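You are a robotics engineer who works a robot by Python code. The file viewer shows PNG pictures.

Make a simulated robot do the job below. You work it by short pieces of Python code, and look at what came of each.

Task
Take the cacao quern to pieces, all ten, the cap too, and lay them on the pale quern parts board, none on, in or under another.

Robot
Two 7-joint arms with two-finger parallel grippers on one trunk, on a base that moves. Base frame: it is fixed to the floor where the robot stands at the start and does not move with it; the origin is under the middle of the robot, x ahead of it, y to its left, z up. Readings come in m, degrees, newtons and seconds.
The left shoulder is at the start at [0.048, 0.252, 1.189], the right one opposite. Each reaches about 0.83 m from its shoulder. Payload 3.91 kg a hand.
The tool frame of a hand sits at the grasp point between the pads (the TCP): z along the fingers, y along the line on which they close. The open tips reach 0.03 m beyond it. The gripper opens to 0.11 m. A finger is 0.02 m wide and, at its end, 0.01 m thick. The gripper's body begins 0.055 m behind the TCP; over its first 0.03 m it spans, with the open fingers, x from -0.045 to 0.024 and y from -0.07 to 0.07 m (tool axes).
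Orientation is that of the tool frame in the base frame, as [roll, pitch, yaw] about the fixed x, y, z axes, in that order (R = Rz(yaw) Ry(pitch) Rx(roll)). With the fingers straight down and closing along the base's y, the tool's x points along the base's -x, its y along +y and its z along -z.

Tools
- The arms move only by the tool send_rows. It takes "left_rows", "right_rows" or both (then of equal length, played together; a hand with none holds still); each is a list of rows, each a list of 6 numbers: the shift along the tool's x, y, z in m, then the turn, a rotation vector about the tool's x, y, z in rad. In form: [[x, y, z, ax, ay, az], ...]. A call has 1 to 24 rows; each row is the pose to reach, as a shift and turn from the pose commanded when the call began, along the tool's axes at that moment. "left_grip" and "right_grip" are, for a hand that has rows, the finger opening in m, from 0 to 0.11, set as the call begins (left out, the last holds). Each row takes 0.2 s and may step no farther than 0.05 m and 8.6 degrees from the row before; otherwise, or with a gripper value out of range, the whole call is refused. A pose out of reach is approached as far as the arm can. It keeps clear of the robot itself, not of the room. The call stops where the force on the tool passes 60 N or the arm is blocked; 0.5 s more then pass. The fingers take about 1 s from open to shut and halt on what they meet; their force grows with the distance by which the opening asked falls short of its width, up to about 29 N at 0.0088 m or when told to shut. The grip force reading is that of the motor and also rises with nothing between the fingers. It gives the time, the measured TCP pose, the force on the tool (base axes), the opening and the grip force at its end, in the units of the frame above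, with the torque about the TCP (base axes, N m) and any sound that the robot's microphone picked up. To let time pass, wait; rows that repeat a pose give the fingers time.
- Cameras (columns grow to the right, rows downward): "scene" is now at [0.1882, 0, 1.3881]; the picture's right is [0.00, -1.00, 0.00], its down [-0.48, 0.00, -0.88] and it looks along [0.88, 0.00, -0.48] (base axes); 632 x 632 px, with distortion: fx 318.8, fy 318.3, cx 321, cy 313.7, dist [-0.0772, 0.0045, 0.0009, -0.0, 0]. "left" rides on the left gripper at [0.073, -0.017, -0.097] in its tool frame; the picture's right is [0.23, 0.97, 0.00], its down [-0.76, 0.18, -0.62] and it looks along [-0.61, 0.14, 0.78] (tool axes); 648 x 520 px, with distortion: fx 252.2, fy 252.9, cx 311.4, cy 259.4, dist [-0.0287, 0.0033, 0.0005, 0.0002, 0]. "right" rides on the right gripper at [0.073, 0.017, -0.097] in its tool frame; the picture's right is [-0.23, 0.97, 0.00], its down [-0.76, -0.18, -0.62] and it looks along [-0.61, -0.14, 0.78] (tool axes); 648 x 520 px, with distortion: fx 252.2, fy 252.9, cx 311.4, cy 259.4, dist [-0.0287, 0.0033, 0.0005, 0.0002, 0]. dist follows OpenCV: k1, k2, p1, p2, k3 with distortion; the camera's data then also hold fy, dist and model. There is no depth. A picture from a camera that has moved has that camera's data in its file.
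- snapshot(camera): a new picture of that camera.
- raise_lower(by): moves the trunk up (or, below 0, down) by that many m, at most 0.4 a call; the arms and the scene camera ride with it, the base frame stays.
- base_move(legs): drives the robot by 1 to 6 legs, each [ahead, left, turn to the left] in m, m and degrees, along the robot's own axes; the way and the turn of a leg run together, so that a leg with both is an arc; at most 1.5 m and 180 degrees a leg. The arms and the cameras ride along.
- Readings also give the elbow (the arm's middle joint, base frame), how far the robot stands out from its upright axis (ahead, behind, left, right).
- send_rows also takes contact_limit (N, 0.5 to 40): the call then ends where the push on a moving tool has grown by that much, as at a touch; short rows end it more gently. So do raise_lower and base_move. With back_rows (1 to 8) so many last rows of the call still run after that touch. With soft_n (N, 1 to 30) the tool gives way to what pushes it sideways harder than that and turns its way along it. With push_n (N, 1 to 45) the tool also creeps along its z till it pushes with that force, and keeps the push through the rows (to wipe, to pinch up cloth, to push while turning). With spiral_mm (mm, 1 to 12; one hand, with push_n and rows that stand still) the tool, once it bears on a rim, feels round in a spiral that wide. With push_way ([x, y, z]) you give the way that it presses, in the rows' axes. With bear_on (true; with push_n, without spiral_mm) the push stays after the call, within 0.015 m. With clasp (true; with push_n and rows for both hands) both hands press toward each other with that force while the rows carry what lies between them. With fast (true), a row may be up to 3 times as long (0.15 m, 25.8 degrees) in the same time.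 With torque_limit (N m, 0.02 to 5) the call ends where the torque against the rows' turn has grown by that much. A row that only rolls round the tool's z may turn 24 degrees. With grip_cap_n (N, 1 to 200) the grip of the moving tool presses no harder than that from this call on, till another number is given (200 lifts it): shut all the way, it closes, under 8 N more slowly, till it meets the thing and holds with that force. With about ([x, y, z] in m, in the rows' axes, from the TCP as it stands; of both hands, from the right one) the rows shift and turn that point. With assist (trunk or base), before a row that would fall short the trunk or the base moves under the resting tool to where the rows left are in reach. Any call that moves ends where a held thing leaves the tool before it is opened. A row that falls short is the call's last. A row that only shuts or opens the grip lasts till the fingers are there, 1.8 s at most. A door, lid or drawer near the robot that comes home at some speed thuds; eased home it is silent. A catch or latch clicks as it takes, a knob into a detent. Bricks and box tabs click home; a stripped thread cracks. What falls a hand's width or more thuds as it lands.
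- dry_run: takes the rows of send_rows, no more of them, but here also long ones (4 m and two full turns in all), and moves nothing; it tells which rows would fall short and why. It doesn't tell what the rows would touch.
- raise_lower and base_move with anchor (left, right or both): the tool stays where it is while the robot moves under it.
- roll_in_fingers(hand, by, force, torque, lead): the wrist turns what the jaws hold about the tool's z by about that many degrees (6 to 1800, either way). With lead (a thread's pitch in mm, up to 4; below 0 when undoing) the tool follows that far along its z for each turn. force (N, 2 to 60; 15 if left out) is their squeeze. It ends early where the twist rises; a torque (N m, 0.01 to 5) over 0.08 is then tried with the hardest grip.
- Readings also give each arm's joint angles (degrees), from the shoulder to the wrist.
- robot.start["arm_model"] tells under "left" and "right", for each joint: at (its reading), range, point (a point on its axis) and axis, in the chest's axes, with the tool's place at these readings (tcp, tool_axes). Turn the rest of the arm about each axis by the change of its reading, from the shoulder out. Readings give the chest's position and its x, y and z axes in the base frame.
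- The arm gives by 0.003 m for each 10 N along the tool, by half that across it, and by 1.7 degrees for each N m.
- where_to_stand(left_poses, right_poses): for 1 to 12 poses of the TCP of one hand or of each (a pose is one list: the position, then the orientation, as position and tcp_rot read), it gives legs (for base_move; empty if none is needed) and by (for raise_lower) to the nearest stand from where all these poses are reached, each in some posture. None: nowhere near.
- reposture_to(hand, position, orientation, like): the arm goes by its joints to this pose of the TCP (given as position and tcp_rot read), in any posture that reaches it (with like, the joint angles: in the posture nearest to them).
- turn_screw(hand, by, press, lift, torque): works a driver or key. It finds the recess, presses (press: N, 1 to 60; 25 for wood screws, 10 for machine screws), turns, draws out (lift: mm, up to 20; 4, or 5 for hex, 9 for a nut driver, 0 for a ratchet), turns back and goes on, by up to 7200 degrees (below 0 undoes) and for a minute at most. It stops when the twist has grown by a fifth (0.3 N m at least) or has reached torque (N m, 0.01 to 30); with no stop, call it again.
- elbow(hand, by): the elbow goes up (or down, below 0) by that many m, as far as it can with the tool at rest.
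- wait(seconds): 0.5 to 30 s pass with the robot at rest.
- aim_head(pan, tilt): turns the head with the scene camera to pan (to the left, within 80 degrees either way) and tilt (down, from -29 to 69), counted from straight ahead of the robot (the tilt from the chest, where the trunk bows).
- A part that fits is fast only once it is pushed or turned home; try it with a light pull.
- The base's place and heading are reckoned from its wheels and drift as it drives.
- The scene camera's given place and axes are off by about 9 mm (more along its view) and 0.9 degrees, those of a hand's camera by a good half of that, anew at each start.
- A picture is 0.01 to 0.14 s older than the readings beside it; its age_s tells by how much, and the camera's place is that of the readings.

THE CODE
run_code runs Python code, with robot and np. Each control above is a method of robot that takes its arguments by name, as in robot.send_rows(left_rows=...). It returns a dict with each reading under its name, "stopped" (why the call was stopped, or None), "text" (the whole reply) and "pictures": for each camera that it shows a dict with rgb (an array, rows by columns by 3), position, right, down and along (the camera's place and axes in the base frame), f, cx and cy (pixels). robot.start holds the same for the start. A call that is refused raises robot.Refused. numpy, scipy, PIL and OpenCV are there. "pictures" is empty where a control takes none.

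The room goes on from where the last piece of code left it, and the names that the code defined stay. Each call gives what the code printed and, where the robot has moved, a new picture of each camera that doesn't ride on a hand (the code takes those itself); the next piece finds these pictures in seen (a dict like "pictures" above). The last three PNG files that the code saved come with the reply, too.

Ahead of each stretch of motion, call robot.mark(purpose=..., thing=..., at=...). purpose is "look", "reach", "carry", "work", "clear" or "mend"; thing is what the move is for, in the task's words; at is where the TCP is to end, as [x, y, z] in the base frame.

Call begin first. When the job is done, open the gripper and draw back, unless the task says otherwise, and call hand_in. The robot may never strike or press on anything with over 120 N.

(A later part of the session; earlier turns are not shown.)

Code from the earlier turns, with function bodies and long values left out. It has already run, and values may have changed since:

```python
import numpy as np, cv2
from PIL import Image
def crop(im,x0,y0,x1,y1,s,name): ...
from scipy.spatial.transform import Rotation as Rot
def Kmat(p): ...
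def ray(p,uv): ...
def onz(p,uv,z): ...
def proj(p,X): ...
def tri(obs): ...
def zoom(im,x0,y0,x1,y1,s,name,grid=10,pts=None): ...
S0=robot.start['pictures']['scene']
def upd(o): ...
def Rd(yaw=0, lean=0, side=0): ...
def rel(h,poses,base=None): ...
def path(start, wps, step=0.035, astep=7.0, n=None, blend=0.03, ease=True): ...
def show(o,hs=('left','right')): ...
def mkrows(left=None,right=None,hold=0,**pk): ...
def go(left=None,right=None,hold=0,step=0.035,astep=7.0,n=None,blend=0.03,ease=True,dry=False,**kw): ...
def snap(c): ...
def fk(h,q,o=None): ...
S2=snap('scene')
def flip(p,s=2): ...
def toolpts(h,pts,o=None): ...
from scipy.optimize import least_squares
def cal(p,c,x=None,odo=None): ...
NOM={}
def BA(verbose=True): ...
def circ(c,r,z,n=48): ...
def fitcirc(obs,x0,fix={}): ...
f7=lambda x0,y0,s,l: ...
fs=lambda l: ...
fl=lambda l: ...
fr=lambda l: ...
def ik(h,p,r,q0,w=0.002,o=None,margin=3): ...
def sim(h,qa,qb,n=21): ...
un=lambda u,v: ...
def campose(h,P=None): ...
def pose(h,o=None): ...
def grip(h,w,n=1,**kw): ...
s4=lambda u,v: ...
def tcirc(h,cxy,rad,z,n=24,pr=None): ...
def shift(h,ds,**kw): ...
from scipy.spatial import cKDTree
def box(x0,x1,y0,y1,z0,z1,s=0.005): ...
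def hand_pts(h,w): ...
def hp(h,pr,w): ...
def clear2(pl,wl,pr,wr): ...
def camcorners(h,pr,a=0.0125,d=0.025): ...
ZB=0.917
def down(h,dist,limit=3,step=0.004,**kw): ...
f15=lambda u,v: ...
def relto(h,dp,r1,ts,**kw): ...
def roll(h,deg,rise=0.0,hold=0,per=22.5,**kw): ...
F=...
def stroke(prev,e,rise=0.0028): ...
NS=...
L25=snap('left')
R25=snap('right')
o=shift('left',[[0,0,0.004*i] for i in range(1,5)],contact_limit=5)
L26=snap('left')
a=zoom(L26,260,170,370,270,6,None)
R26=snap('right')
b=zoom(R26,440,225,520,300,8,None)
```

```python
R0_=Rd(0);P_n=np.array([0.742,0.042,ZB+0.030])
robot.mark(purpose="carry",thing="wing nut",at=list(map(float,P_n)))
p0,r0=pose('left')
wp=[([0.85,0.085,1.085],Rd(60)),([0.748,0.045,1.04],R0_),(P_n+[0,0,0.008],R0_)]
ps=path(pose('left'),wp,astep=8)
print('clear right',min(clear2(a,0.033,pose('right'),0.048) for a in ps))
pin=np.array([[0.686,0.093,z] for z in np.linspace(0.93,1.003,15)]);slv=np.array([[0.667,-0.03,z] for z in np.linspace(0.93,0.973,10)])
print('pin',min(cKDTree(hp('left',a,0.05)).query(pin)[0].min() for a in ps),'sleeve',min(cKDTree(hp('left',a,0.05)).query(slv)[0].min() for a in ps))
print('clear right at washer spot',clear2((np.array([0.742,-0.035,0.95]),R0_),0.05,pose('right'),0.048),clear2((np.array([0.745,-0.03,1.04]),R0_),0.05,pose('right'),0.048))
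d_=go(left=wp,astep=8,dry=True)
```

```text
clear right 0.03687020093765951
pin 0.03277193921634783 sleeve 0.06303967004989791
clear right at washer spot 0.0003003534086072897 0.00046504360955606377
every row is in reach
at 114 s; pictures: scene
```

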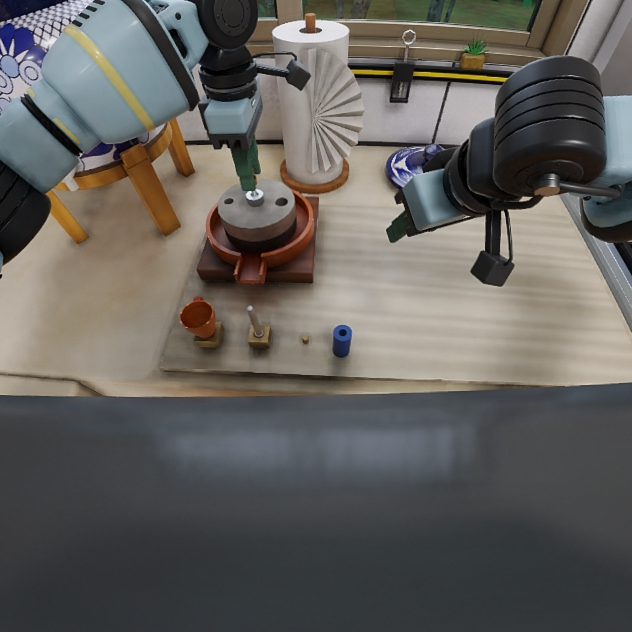

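```python
P_n=np.array([0.742,0.045,ZB+0.030])
wp=[([0.85,0.088,1.085],Rd(60)),([0.748,0.048,1.04],R0_),(P_n+[0,0,0.008],R0_)]
go(left=wp,astep=8)
o=down('left',0.016)
L27=snap('left');zoom(L27,250,170,380,290,7,'a.png')
```

```text
t 117.1 stopped: None
  left [0.741, 0.0466, 0.9545] [179.8, -0.1, 179.8] F [0.1, -0.6, -0.3] M [-0.02, 0.03, 0.0] w 0.0328 gf 29.0 q [94.7, 20.7, -83.9, 102.9, 77.4, -94.1, 80.7] el [0.662, 0.3452, 1.1319]
  >> left joints allow a turn about the tool's z of: [250.0, -100.0]
  >> stops so far: 1
t 118.3 stopped: stopped in row 4 (left hand): the force on the tool changed by as much as was asked; the commanded pose now lies on the row's line, as far along as the tool got
  left [0.7427, 0.0448, 0.9466] [179.8, -0.1, 179.8] F [0.4, -0.6, 0.5] M [0.02, -0.02, 0.0] w 0.0328 gf 29.0 q [93.9, 20.6, -84.3, 102.5, 76.5, -93.6, 80.4] el [0.664, 0.3447, 1.1243]
  >> left joints allow a turn about the tool's z of: [250.0, -100.0]
  >> stops so far: 1
  >> stopped in row 4 (left hand): the force on the tool changed by as much as was asked; the commanded pose now lies on the row's line, as far along as the tool got
at 118 s; pictures: scene, a.png
```

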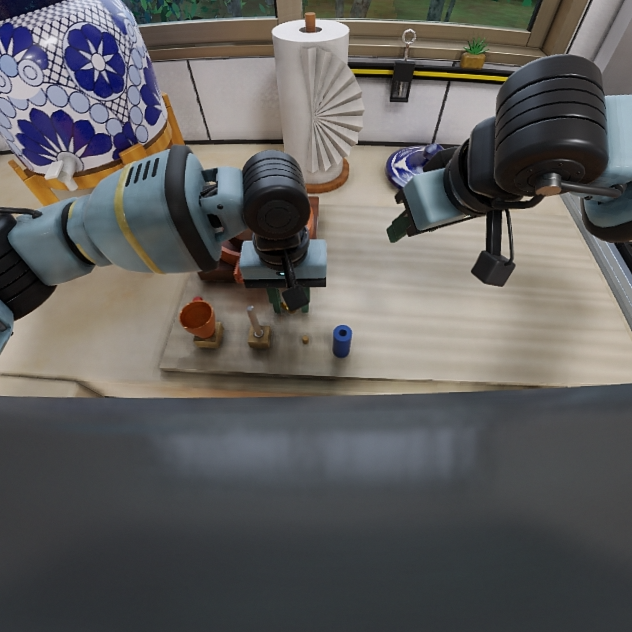

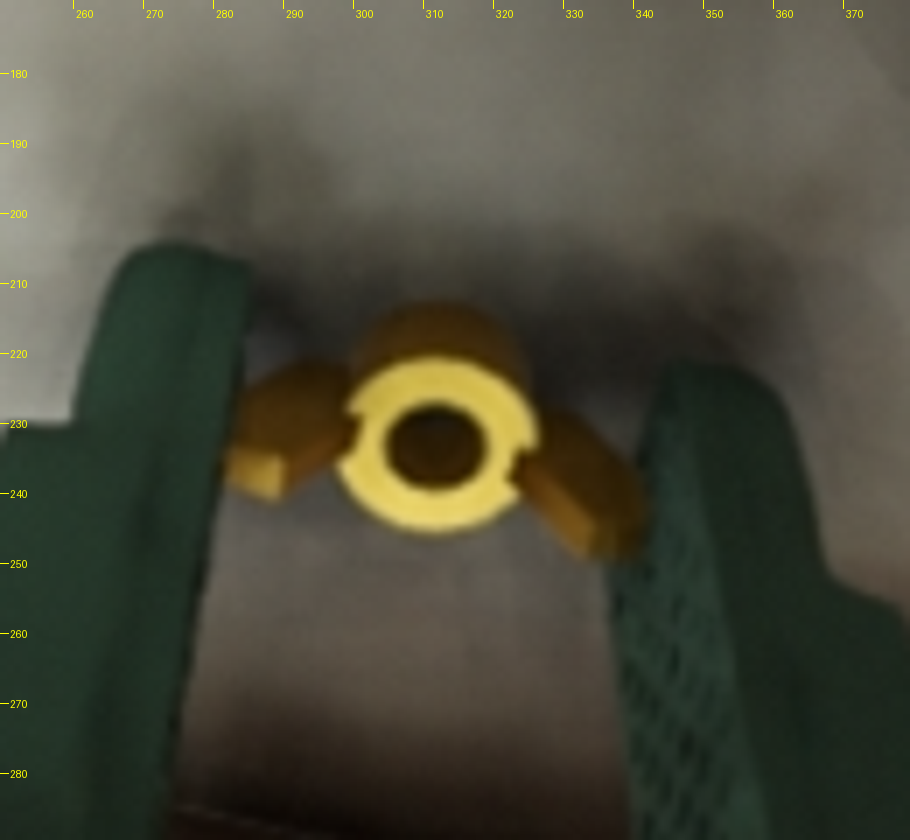

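```python
robot.mark(purpose="clear",thing="wing nut",at=[0.742,0.045,1.01])
grip('left',0.048)
N0=np.array([0.8982,0.1043]);Rw=Rd(-20)
robot.mark(purpose="reach",thing="washer",at=[0.8982,0.1043,1.04])
p0,r0=pose('left')
go(left=[(p0+[0,0,0.09],r0),([0.84,0.085,1.085],Rd(-12)),([N0[0],N0[1],1.072],Rw)],step=0.038)
L28=snap('left');pc,rc=campose('left',L28);print(pc)
zoom(L28,260,160,370,270,8,'a.png',pts=proj(cal(L28,'left'),np.vstack([[N0[0],N0[1],1.0358],circ(N0,0.0142,1.024),circ(N0,0.0142,1.011)])))
```

```text
t 118.9 stopped: None
  left [0.7426, 0.0473, 0.9459] [179.8, -0.1, 179.8] F [0.4, -0.2, -0.5] M [0.03, 0.0, -0.03] w 0.0482 gf 0.1 q [93.9, 20.8, -84.3, 102.6, 76.5, -93.6, 80.4] el [0.6615, 0.3492, 1.1241]
  >> left joints allow a turn about the tool's z of: [250.0, -100.0]
  >> stops so far: 1
t 121.2 stopped: None
  left [0.8984, 0.1028, 1.0713] [179.8, -0.2, 159.9] F [-0.3, 0.2, 0.2] M [0.0, -0.04, -0.01] w 0.0482 gf 0.0 q [107.5, 15.2, -76.6, 65.8, 83.3, -101.6, 29.5] el [0.6793, 0.315, 1.204]
  >> left joints allow a turn about the tool's z of: [200.0, -140.0]
  >> stops so far: 1
[0.897  0.1023 1.0725]
at 121 s; pictures: scene, a.png
```

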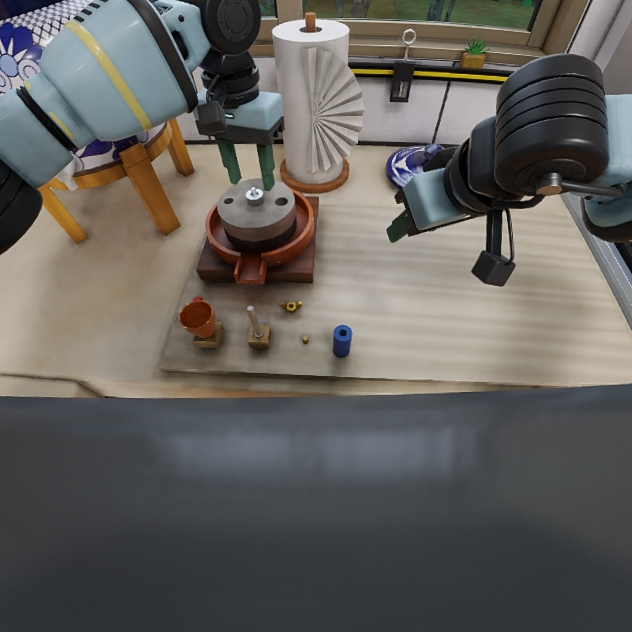

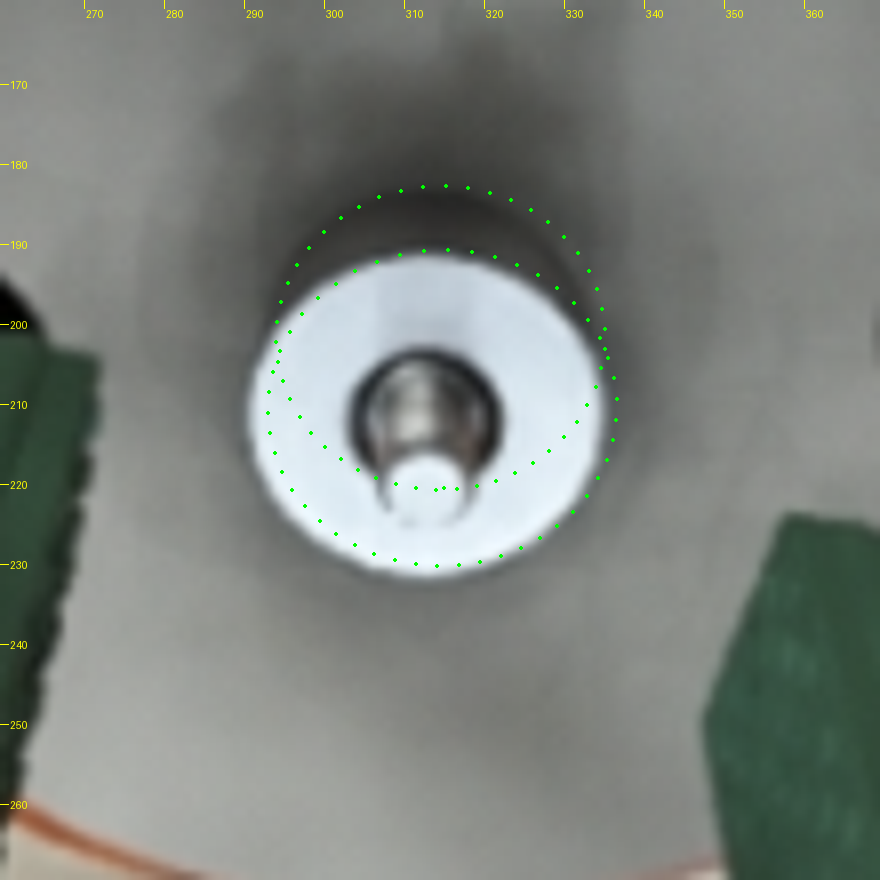

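```python
shift('left',[np.array([0.0012,0.0007,-0.0315])*t for t in (0.3,0.7,1)])
o=grip('left',0.0)
robot.mark(purpose="work",thing="washer",at=[0.8982,0.1043,1.075])
o=shift('left',[[0,0,0.005*i] for i in range(1,8)],contact_limit=6)
L29=snap('left');a=zoom(L29,260,160,370,280,5,None);R29=snap('right');b=zoom(R29,440,225,520,300,8,None)
Image.fromarray(np.hstack([a,b])).save('a.png')
```

```text
t 122.3 stopped: None
  left [0.899, 0.1041, 1.0393] [179.9, -0.1, 160.1] F [0.2, 0.6, 0.0] M [0.01, 0.0, 0.01] w 0.0482 gf 0.0 q [105.7, 16.0, -79.0, 66.9, 82.9, -98.2, 29.8] el [0.6797, 0.3183, 1.1915]
  >> left joints allow a turn about the tool's z of: [200.0, -140.0]
  >> stops so far: 1
t 123.0 stopped: None
  left [0.899, 0.104, 1.0392] [179.9, -0.1, 160.1] F [0.1, -0.4, 0.9] M [-0.03, 0.0, -0.01] w 0.0251 gf 28.9 q [105.7, 16.0, -79.0, 66.9, 82.9, -98.2, 29.8] el [0.6797, 0.3183, 1.1915]
  >> left joints allow a turn about the tool's z of: [200.0, -140.0]
  >> stops so far: 1
t 124.8 stopped: None
  left [0.8999, 0.1045, 1.0743] [179.9, 0.0, 160.1] F [-0.6, -0.1, -1.7] M [0.0, 0.0, 0.04] w 0.0251 gf 29.1 q [108.4, 15.6, -77.3, 66.1, 84.2, -101.4, 29.7] el [0.6826, 0.3158, 1.2076]
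  >> left joints allow a turn about the tool's z of: [200.0, -140.0]
  >> stops so far: 1
at 125 s; pictures: scene, a.png
```

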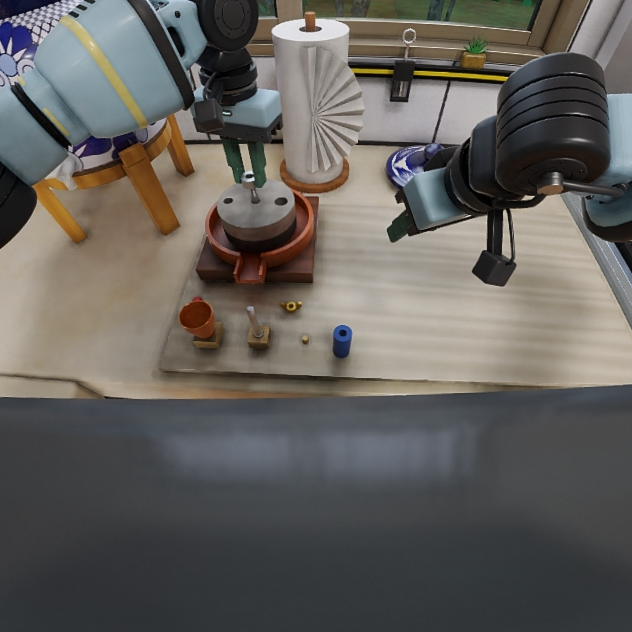

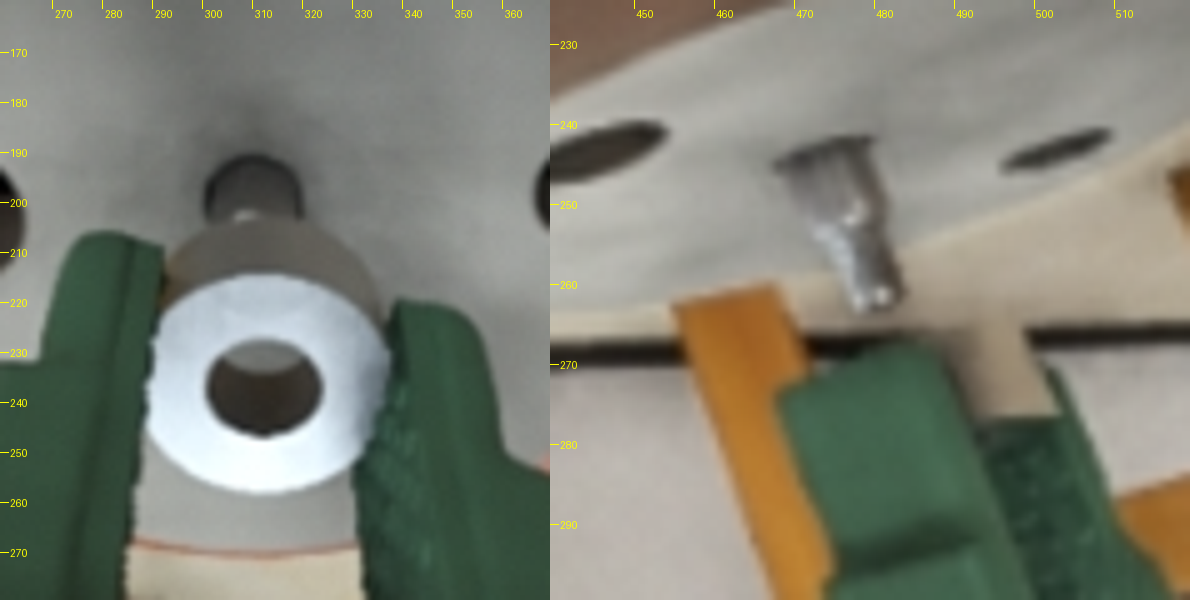

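```python
Rw2=Rd(-85);P_w=np.array([0.742,-0.008,ZB+0.0285])
wp=[([0.85,0.085,1.08],Rd(-40)),([0.76,0.008,1.035],Rw2),(P_w+[0,0,0.008],Rw2)]
ps=path(pose('left'),wp,astep=8)
cr=min(clear2(a,0.04,pose('right'),0.048) for a in ps);print('clear right',cr)
print('pin',min(cKDTree(hp('left',a,0.042)).query(pin)[0].min() for a in ps),'sleeve',min(cKDTree(hp('left',a,0.042)).query(slv)[0].min() for a in ps+[(P_w,Rw2)]))
d_=go(left=wp,astep=8,dry=True)
if cr>0.02 and 'every row' in d_['text']:
    robot.mark(purpose="carry",thing="washer",at=list(map(float,P_w)))
    go(left=wp,astep=8)
    o=down('left',0.016)
    L30=snap('left');flip(L30).save('a.png')
```

```text
clear right 0.006097579570395631
pin 0.038971118012794556 sleeve 0.02837583120599329
every row is in reach
at 125 s; pictures: scene
```

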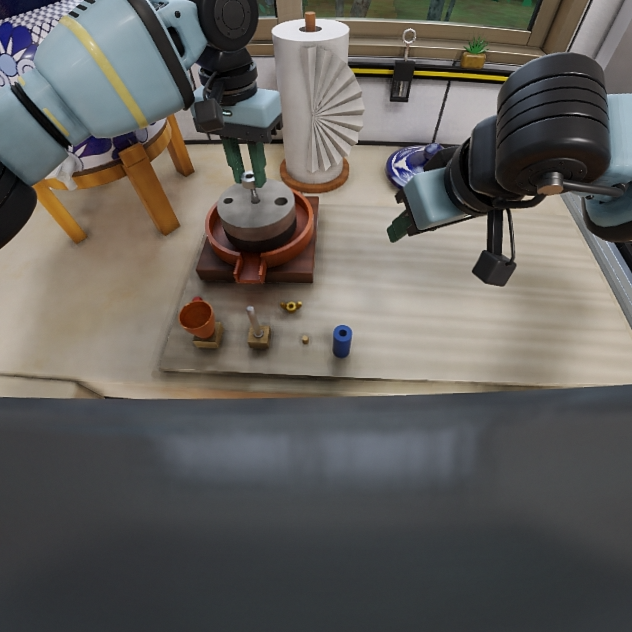

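```python
RC=Rd(0,15)
wr=[([0.84,-0.175,1.08],RC),([0.86,-0.18,1.07],RC)]
n=len(path(pose('left'),wp,astep=8));pr_=path(pose('right'),wr,n=n);ps=path(pose('left'),wp,n=n,astep=8)
cr=min(clear2(a,0.04,b,0.048) for a,b in zip(ps,pr_));print('clear right',cr)
d_=go(left=wp,right=wr,astep=8,dry=True)
if cr>0.02 and 'every row' in d_['text']:
    robot.mark(purpose="carry",thing="washer",at=list(map(float,P_w)))
    go(left=wp,right=wr,astep=8,right_grip=0.032)
    o=down('left',0.016)
    L30=snap('left');flip(L30).save('a.png');R30=snap('right');flip(R30).save('b.png')
```

```text
clear right 0.0638237557065843
every row is in reach
t 127.6 stopped: None
  left [0.7417, -0.0088, 0.9526] [-179.9, 0.1, 95.1] F [0.4, -0.2, -0.4] M [-0.04, -0.01, 0.0] w 0.0251 gf 29.1 q [95.8, 12.0, -85.8, 96.0, 77.6, -92.7, -1.7] el [0.6748, 0.2948, 1.1346]
  right [0.8596, -0.1803, 1.0677] [-179.8, 15.2, -179.9] F [-0.1, 0.6, 0.3] M [-0.01, 0.0, 0.03] w 0.0324 gf 0.1 q [108.6, 37.9, -81.9, 98.3, -102.2, 90.5, -120.3] el [0.6369, -0.4292, 1.209]
  >> left joints allow a turn about the tool's z of: [170.0, -180.0]
  >> right joints allow a turn about the tool's z of: [300.0, -50.0]
  >> stops so far: 1
t 128.8 stopped: stopped in row 4 (left hand): the force on the tool changed by as much as was asked; the commanded pose now lies on the row's line, as far along as the tool got
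  left [0.7416, -0.0076, 0.944] [-179.9, 0.1, 95.1] F [0.8, -0.2, -0.4] M [-0.01, -0.01, -0.02] w 0.0251 gf 29.3 q [95.1, 11.9, -86.2, 95.7, 76.9, -92.2, -2.0] el [0.6729, 0.2946, 1.1305]
  >> left joints allow a turn about the tool's z of: [170.0, -180.0]
  >> stops so far: 1
  >> stopped in row 4 (left hand): the force on the tool changed by as much as was asked; the commanded pose now lies on the row's line, as far along as the tool got
at 129 s; pictures: scene, a.png, b.png
```

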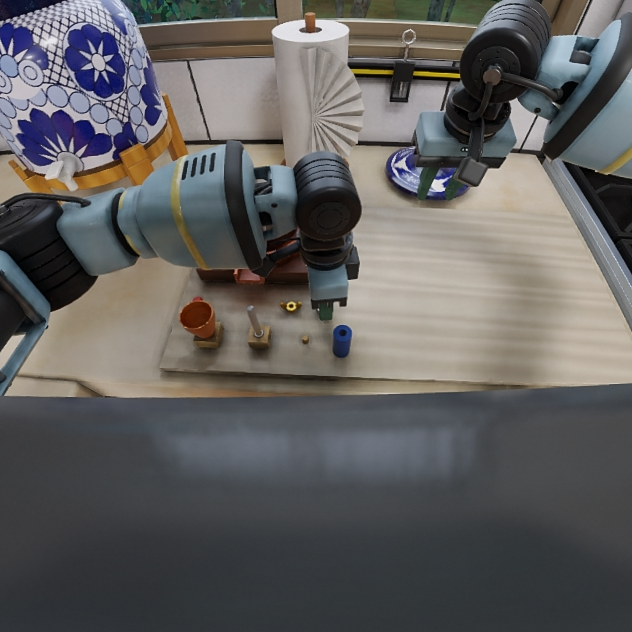

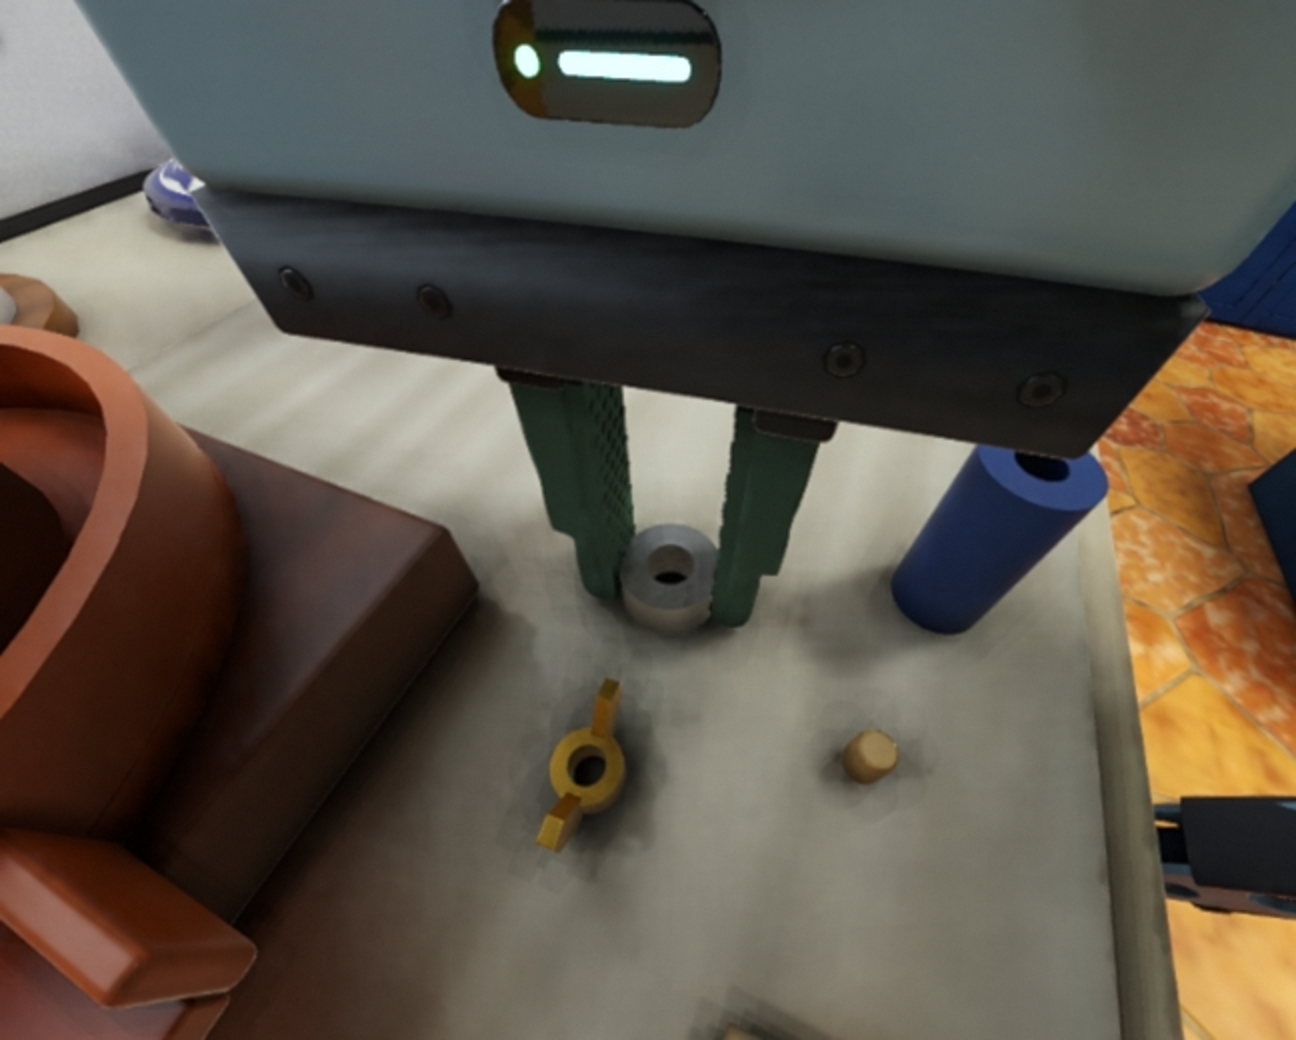

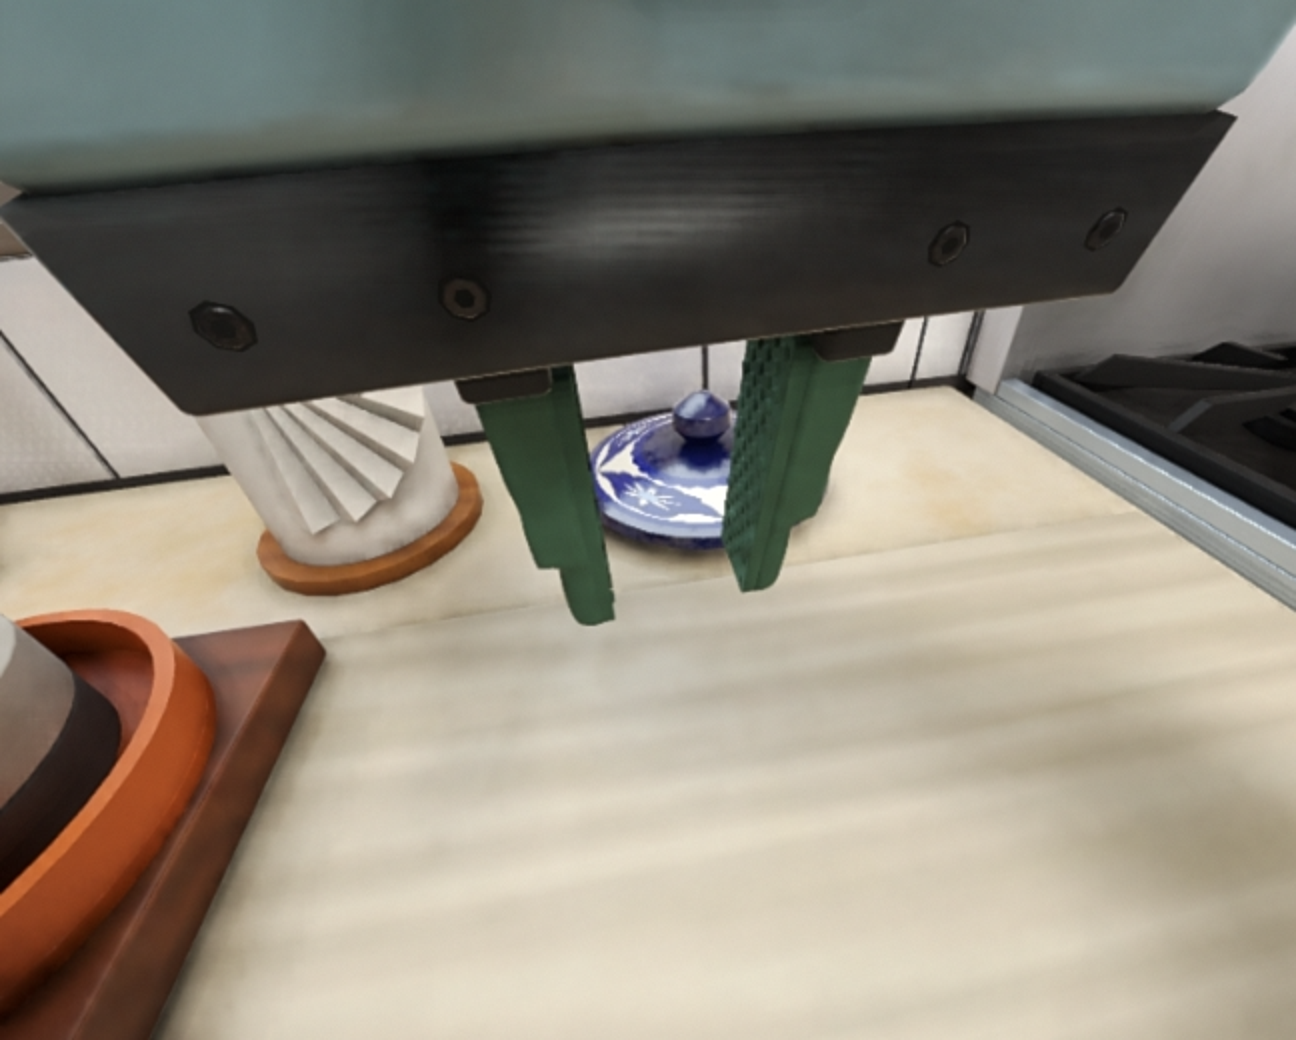

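```python
cN=cal(NOM['right'],'right')
for nm,uv in dict(inner_tip=(614,618),tip_bot=(590,626),o1=(575,620),o2=(566,598),step_in=(560,569),step_out=(538,567),mid=(515,500),root=(478,404)).items():
    o_,d_=ray(cN,un(*uv))
    print(nm,[((o_+d_*(x-o_[0])/d_[0])-[0,0.0162,0]).round(4) for x in (0.0096,0.005)])
cS0=cal(S0,'scene');cS=cal(S2,'scene')
print('legs',[onz(cS,uv,0.908) for uv in [(163,231),(175,224),(72,239),(79,235),(178,172),(190,168)]])
# jar silhouette rays
def jar(x):
    r=[]
    for P,uv in ((cS0,(107,228)),(cS0,(222,232)),(cS,(157,100))):
        o_,d_=ray(P,uv);n_=np.array([-d_[1],d_[0]]);n_/=np.linalg.norm(n_);r.append(abs(n_@(x[:2]-o_[:2]))-x[2])
    return r
print(least_squares(jar,[1.04,0.4,0.15]).x)
zoom(S2,0,0,220,250,4,'a.png',grid=20);zoom(R30,300,180,430,340,7,'b.png')
```

```text
inner_tip [array([0.0096, 0.0011, 0.0245]), array([0.005 , 0.0011, 0.0332])]
tip_bot [array([0.0096, 0.0074, 0.0261]), array([0.005 , 0.0079, 0.0349])]
o1 [array([0.0096, 0.0105, 0.0214]), array([0.005 , 0.0113, 0.0298])]
o2 [array([0.0096, 0.0109, 0.0103]), array([0.005 , 0.0117, 0.0179])]
step_in [array([ 0.0096,  0.0102, -0.0017]), array([0.005 , 0.0109, 0.005 ])]
step_out [array([ 0.0096,  0.0143, -0.004 ]), array([0.005 , 0.0154, 0.0026])]
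mid [array([ 0.0096,  0.014 , -0.0251]), array([ 0.005 ,  0.015 , -0.0201])]
root [array([ 0.0096,  0.0142, -0.0459]), array([ 0.005 ,  0.0152, -0.0425])]
legs [array([0.9347, 0.3041, 0.908 ]), array([0.9535, 0.2844, 0.908 ]), array([0.924, 0.493, 0.908]), array([0.9344, 0.4821, 0.908 ]), array([1.1307, 0.3221, 0.908 ]), array([1.1445, 0.2968, 0.908 ])]
[0.9471 0.3605 0.1264]
at 129 s; pictures: a.png, b.png
```

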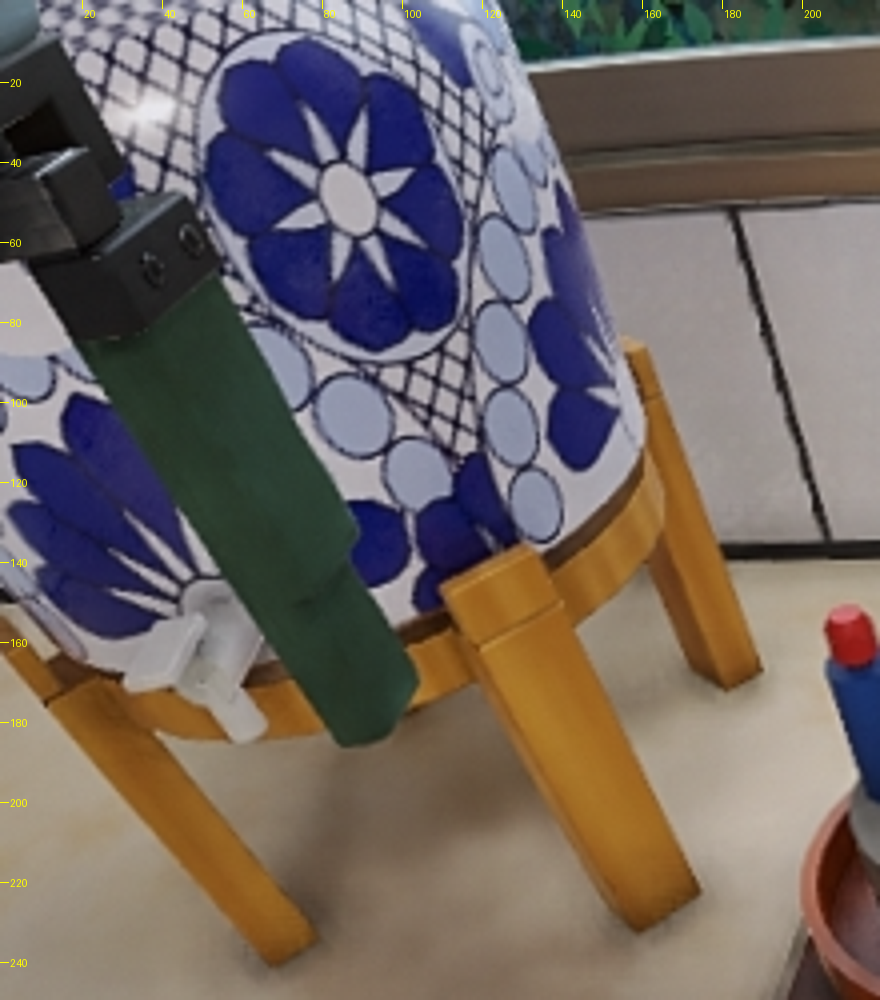

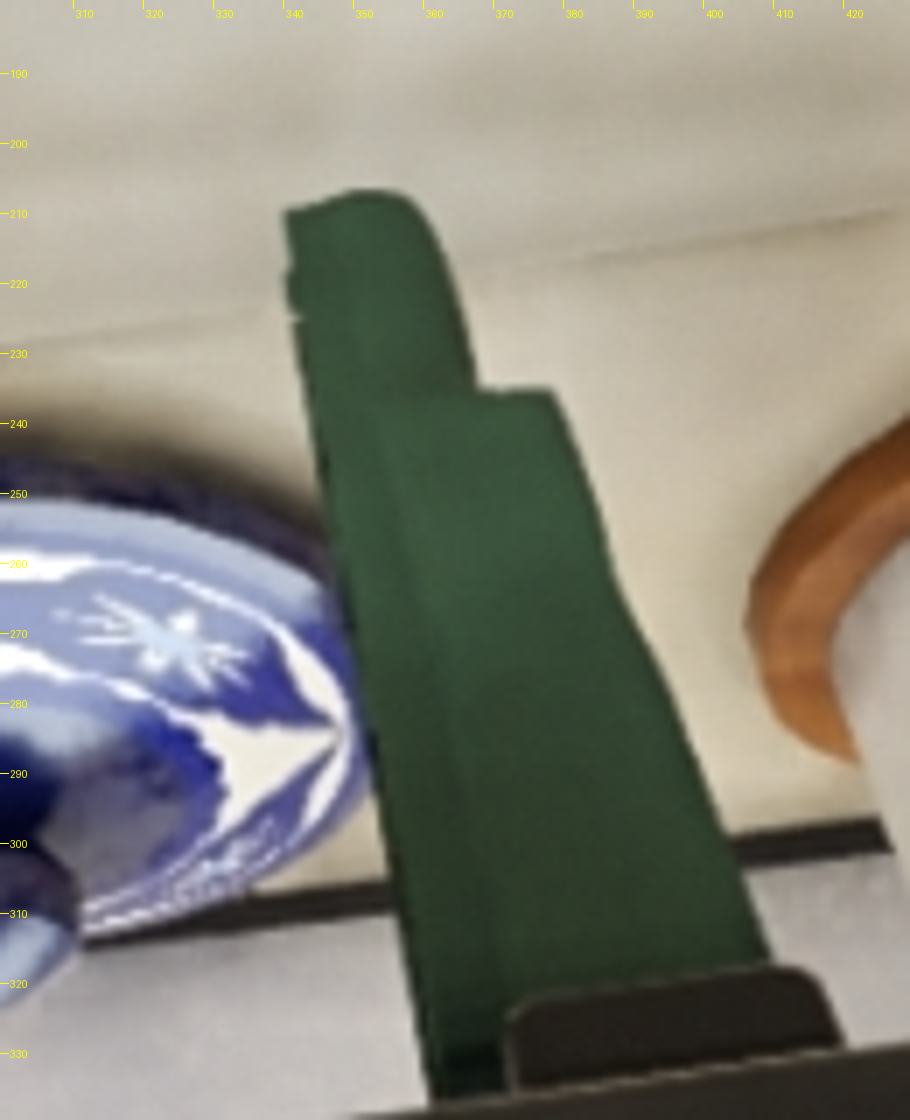

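```python
robot.mark(purpose="clear",thing="washer",at=[0.742,-0.008,1.03])
grip('left',0.04)
QC=np.array([0.898,0.1043]);WC=0.032;DY=0.064+0.0105+WC/2
robot.mark(purpose="reach",thing="upper stone",at=[0.894,float(QC[1]+DY),1.016])
p0,r0=pose('left')
wl=[(p0+[0,0,0.085],r0),([0.83,0.15,1.075],Rd(-25,10)),([0.894,QC[1]+DY+0.006,1.055],RC)]
wr=[([0.875,-0.13,1.07],RC),([0.894,QC[1]-DY-0.006,1.055],RC)]
n=len(path(pose('left'),wl,astep=8));a_=path(pose('left'),wl,n=n,astep=8);b_=path(pose('right'),wr,n=n)
cr=min(clear2(a,0.04,b,0.032) for a,b in zip(a_,b_));print(n,'clear',cr)
print('pin',min(cKDTree(hp('left',a,0.04)).query(pin)[0].min() for a in a_))
d_=go(left=wl,right=wr,astep=8,dry=True)
if cr>0.02 and 'every row' in d_['text']:
    go(left=wl,right=wr,astep=8,left_grip=WC)
    L31=snap('left');R31=snap('right');S31=snap('scene')
    pts=np.vstack([circ(QC,0.064,1.011,72),[[QC[0],QC[1],1.0358]]])
    a=zoom(L31,90,100,400,330,3,None,pts=proj(cal(L31,'left'),pts),grid=20);b=zoom(R31,240,100,550,330,3,None,pts=proj(cal(R31,'right'),pts),grid=20)
    Image.fromarray(np.vstack([a,b])).save('a.png')
    print(campose('left',L31)[0],campose('right',R31)[0])
```

```text
t 129.4 stopped: None
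  left [0.7416, -0.0075, 0.9439] [-179.9, 0.1, 95.1] F [0.1, -0.3, -0.3] M [-0.04, 0.02, 0.01] w 0.0398 gf 0.1 q [95.1, 11.9, -86.2, 95.7, 76.9, -92.2, -1.9] el [0.6729, 0.2946, 1.1305]
  >> left joints allow a turn about the tool's z of: [170.0, -180.0]
  >> stops so far: 1
15 clear 0.03842580959282278
pin 0.047485124843131415
every row is in reach
t 132.9 stopped: None
  left [0.8963, 0.2017, 1.0557] [-179.8, 15.0, -179.9] F [0.2, 0.3, -0.2] M [0.01, -0.02, 0.0] w 0.0323 gf 0.1 q [101.2, 34.8, -72.9, 89.0, 71.6, -93.1, 50.7] el [0.6395, 0.4231, 1.1757]
  right [0.8937, 0.0098, 1.0553] [-179.8, 15.2, -179.9] F [0.2, 0.1, -0.9] M [-0.04, -0.01, -0.01] w 0.0324 gf 0.0 q [109.1, 5.9, -84.3, 70.9, -105.3, 89.2, -115.5] el [0.6914, -0.2547, 1.2112]
  >> left joints allow a turn about the tool's z of: [220.0, -130.0]
  >> right joints allow a turn about the tool's z of: [310.0, -50.0]
  >> stops so far: 1
[0.895  0.1995 1.0569] [0.8933 0.01   1.054 ]
at 133 s; pictures: scene, a.png
```

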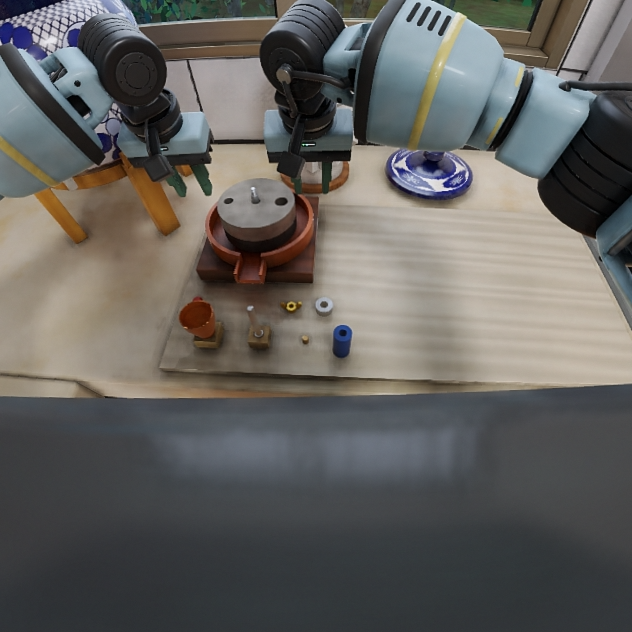

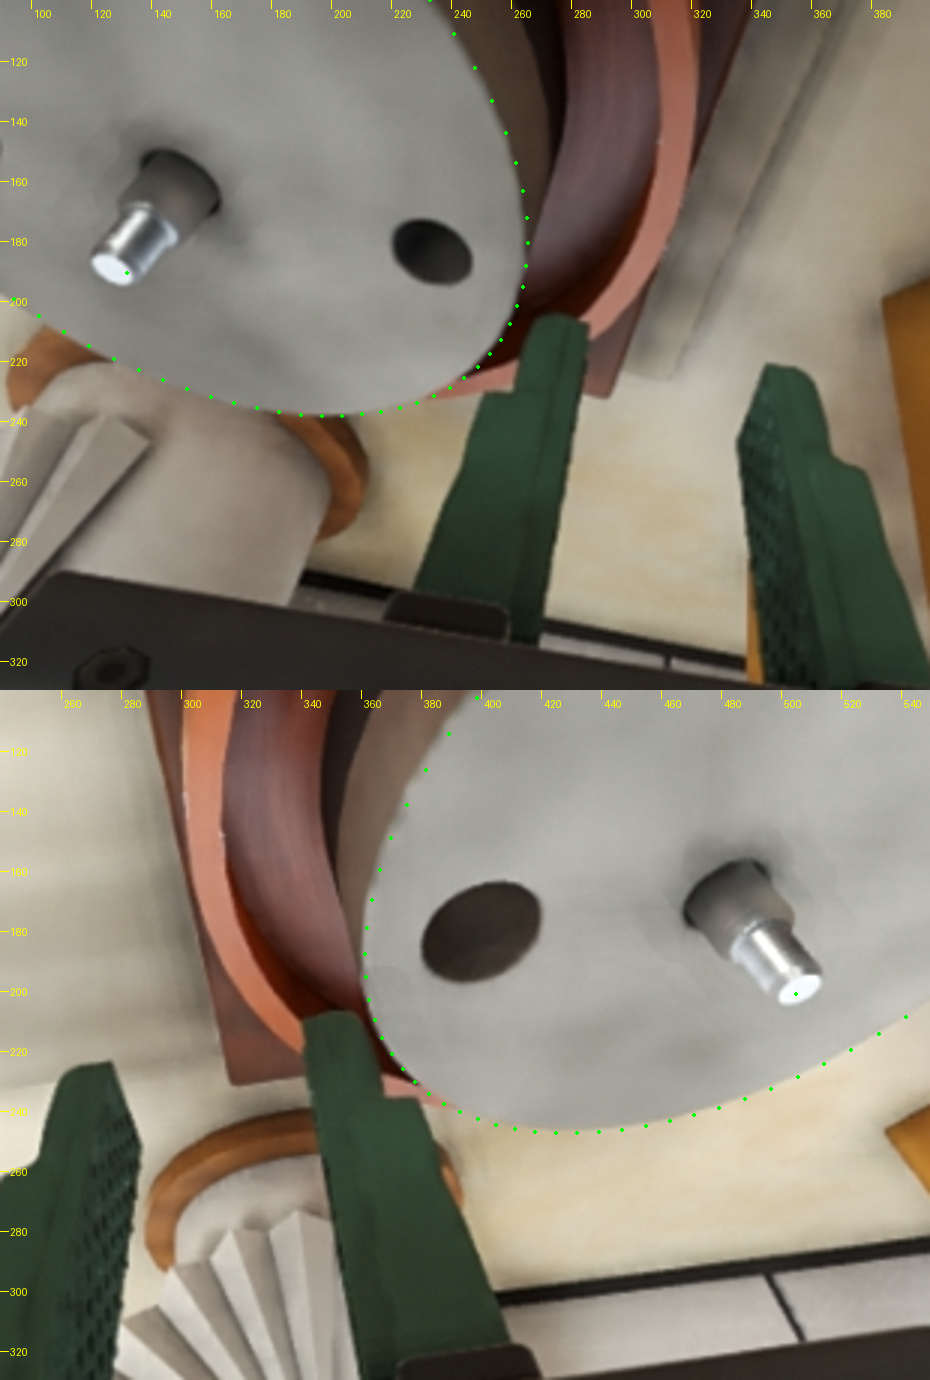

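```python
def both(dl,dr,ts=None,**kw):
    # dl, dr: base-frame shifts (one vector with ts, or lists of vectors)
    if ts is not None: dl=[np.array(dl)*t for t in ts];dr=[np.array(dr)*t for t in ts]
    rl=pose('left')[1];rr=pose('right')[1]
    o=upd(robot.send_rows(left_rows=[list(map(float,np.r_[rl.inv().apply(np.array(d,float)),0,0,0])) for d in dl],right_rows=[list(map(float,np.r_[rr.inv().apply(np.array(d,float)),0,0,0])) for d in dr],**kw));show(o);return o
def two(name='a.png'):
    L=snap('left');R=snap('right')
    a=zoom(L,90,100,400,330,3,None,grid=20);b=zoom(R,240,100,550,330,3,None,grid=20)
    Image.fromarray(np.hstack([np.array(a)[::-1,::-1],np.array(b)[::-1,::-1]])).save(name);return L,R
pl=campose('left',L31)[0];pr=campose('right',R31)[0]
o=both(np.array([0.894,QC[1]+DY+0.003,1.016])-pl,np.array([0.894,QC[1]-DY-0.003,1.016])-pr,(0.25,0.6,0.88,1))
two('a.png')
AB=[0,float(DY),0.015]
if o['stopped'] is None and max(np.linalg.norm(o['left_force']),np.linalg.norm(o['right_force']))<4:
    robot.mark(purpose="work",thing="upper stone",at=[0.894,float(QC[1]+DY),1.016])
    o=both([0,0,0],[0,0,0],(1,1,1),clasp=True,push_n=24,about=AB)
    two('b.png')
```

```text
t 134.1 stopped: None
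  left [0.8956, 0.1988, 1.0138] [-179.9, 15.1, 180.0] F [1.0, -0.1, -0.4] M [0.01, 0.0, 0.04] w 0.0323 gf 0.1 q [98.1, 35.2, -75.5, 89.3, 69.3, -88.7, 51.4] el [0.6331, 0.4241, 1.158]
  right [0.8941, 0.0093, 1.0173] [-179.8, 15.3, -179.9] F [-0.4, 0.0, 0.6] M [0.0, -0.01, 0.01] w 0.0324 gf 0.0 q [106.1, 6.1, -86.3, 71.1, -107.5, 86.1, -114.8] el [0.6873, -0.2555, 1.1931]
  >> left joints allow a turn about the tool's z of: [220.0, -140.0]
  >> right joints allow a turn about the tool's z of: [310.0, -50.0]
  >> stops so far: 1
t 135.0 stopped: None
  left [0.8947, 0.1932, 1.0149] [179.1, 15.0, -179.6] F [-0.9, 19.7, 1.3] M [0.21, 0.02, 0.0] w 0.0289 gf 0.1 q [98.2, 34.0, -75.6, 88.9, 68.5, -89.8, 52.6] el [0.6377, 0.417, 1.1579]
  right [0.8953, 0.0163, 1.0186] [-178.7, 15.1, 179.6] F [-4.6, -20.1, 2.4] M [-0.25, -0.09, -0.01] w 0.029 gf 0.1 q [106.3, 4.2, -86.6, 68.6, -107.6, 86.8, -114.8] el [0.6904, -0.2447, 1.1928]
  >> left joints allow a turn about the tool's z of: [220.0, -140.0]
  >> right joints allow a turn about the tool's z of: [310.0, -50.0]
  >> stops so far: 1
at 135 s; pictures: scene, a.png, b.png
```

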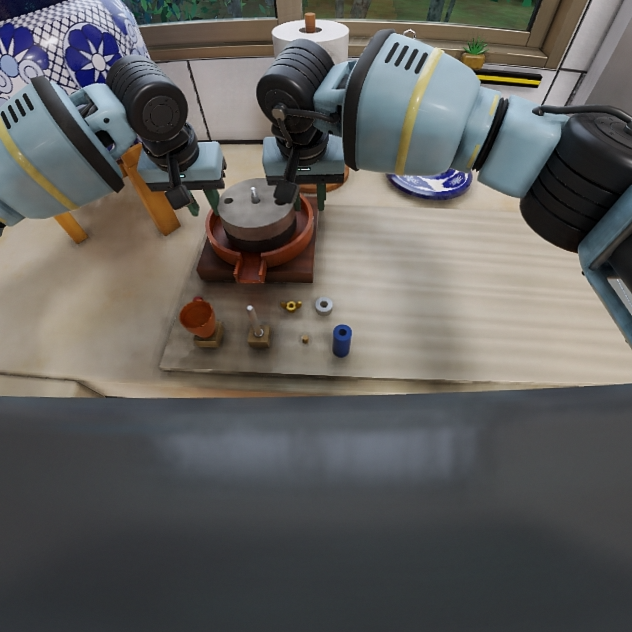

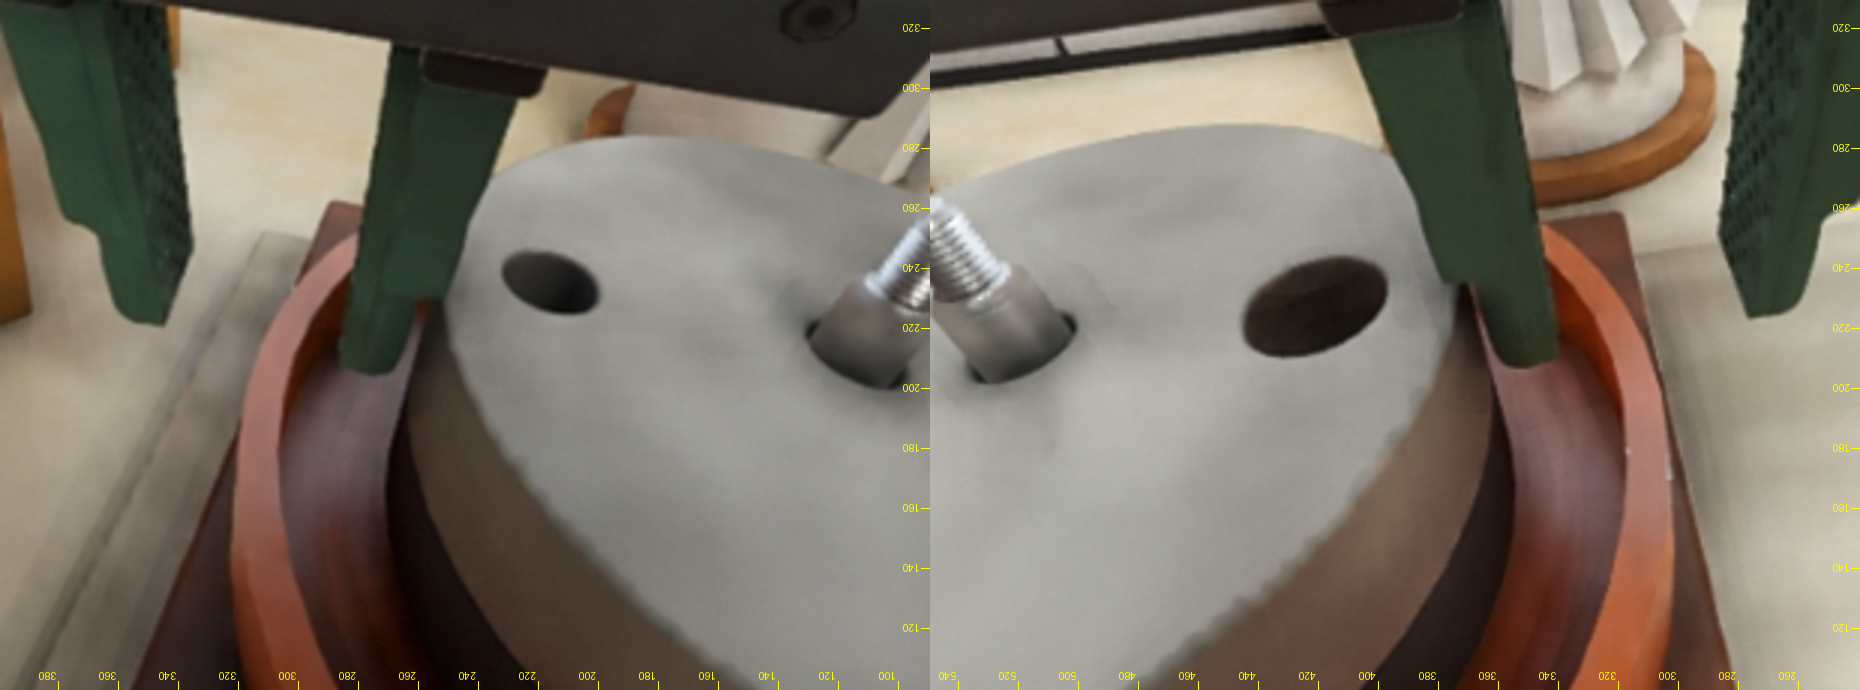

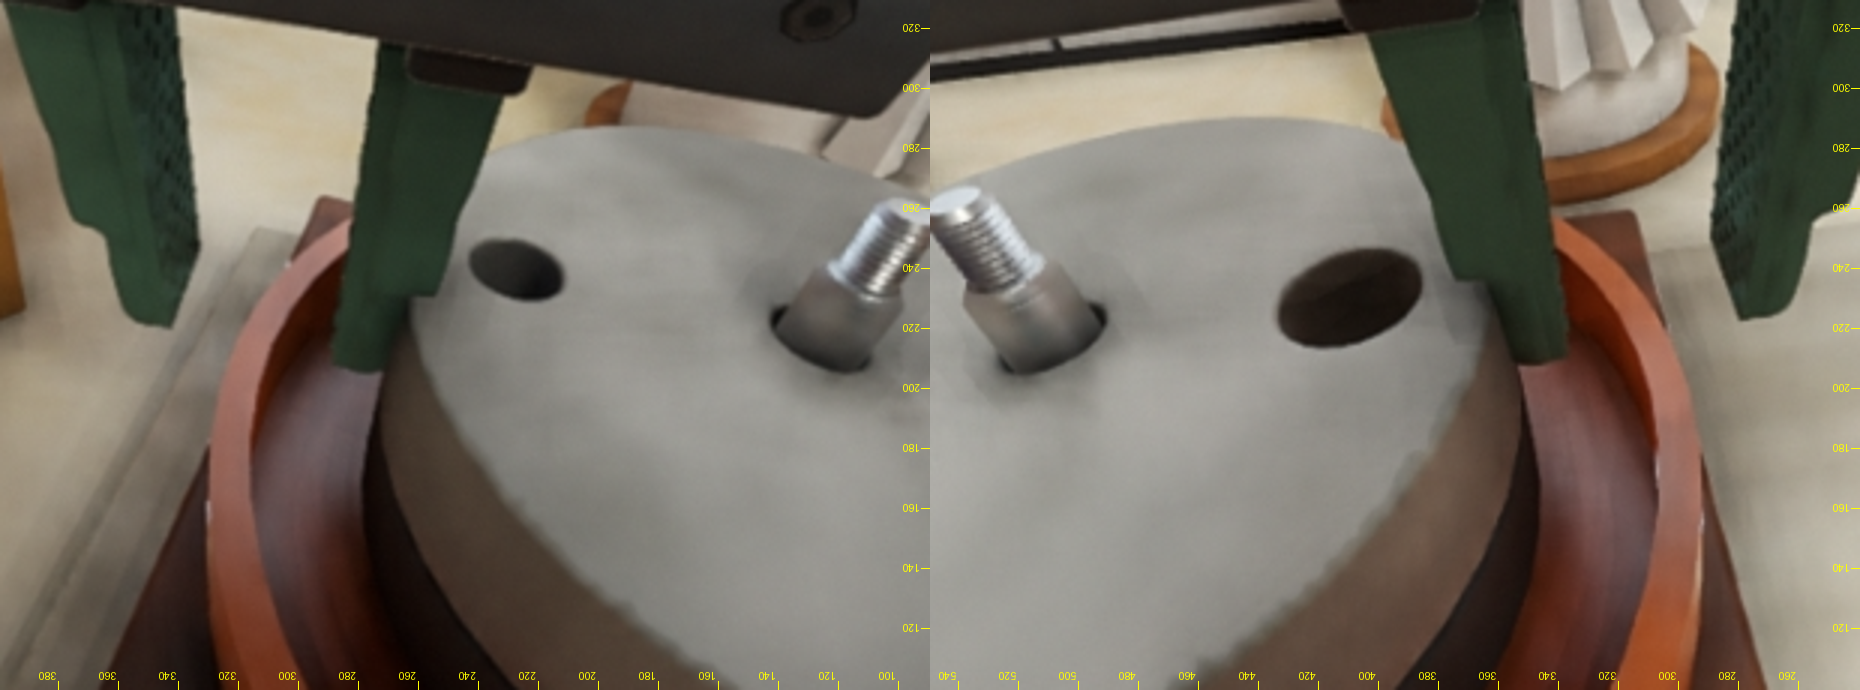

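```python
robot.mark(purpose="carry",thing="upper stone",at=[0.876,-0.12,0.95])
o=both([-0.0005,0,0.016],[-0.0005,0,0.016],(0.2,0.45,0.75,1),clasp=True,push_n=26,about=AB)
two('a.png')
```

```text
t 136.2 stopped: None
  left [0.894, 0.1928, 1.0261] [178.3, 14.6, -179.9] F [-5.3, 26.4, -6.7] M [0.5, -0.02, -0.05] w 0.0277 gf 0.1 q [99.4, 33.5, -75.2, 89.0, 69.1, -91.9, 52.8] el [0.6426, 0.4157, 1.163]
  right [0.8961, 0.0169, 1.0286] [-177.9, 14.7, 179.5] F [-3.2, -24.7, -5.9] M [-0.49, 0.13, -0.07] w 0.028 gf 0.0 q [107.5, 3.4, -86.3, 67.5, -106.8, 88.4, -115.2] el [0.6877, -0.2365, 1.198]
  >> left joints allow a turn about the tool's z of: [220.0, -130.0]
  >> right joints allow a turn about the tool's z of: [310.0, -50.0]
  >> stops so far: 1
at 136 s; pictures: scene, a.png
```

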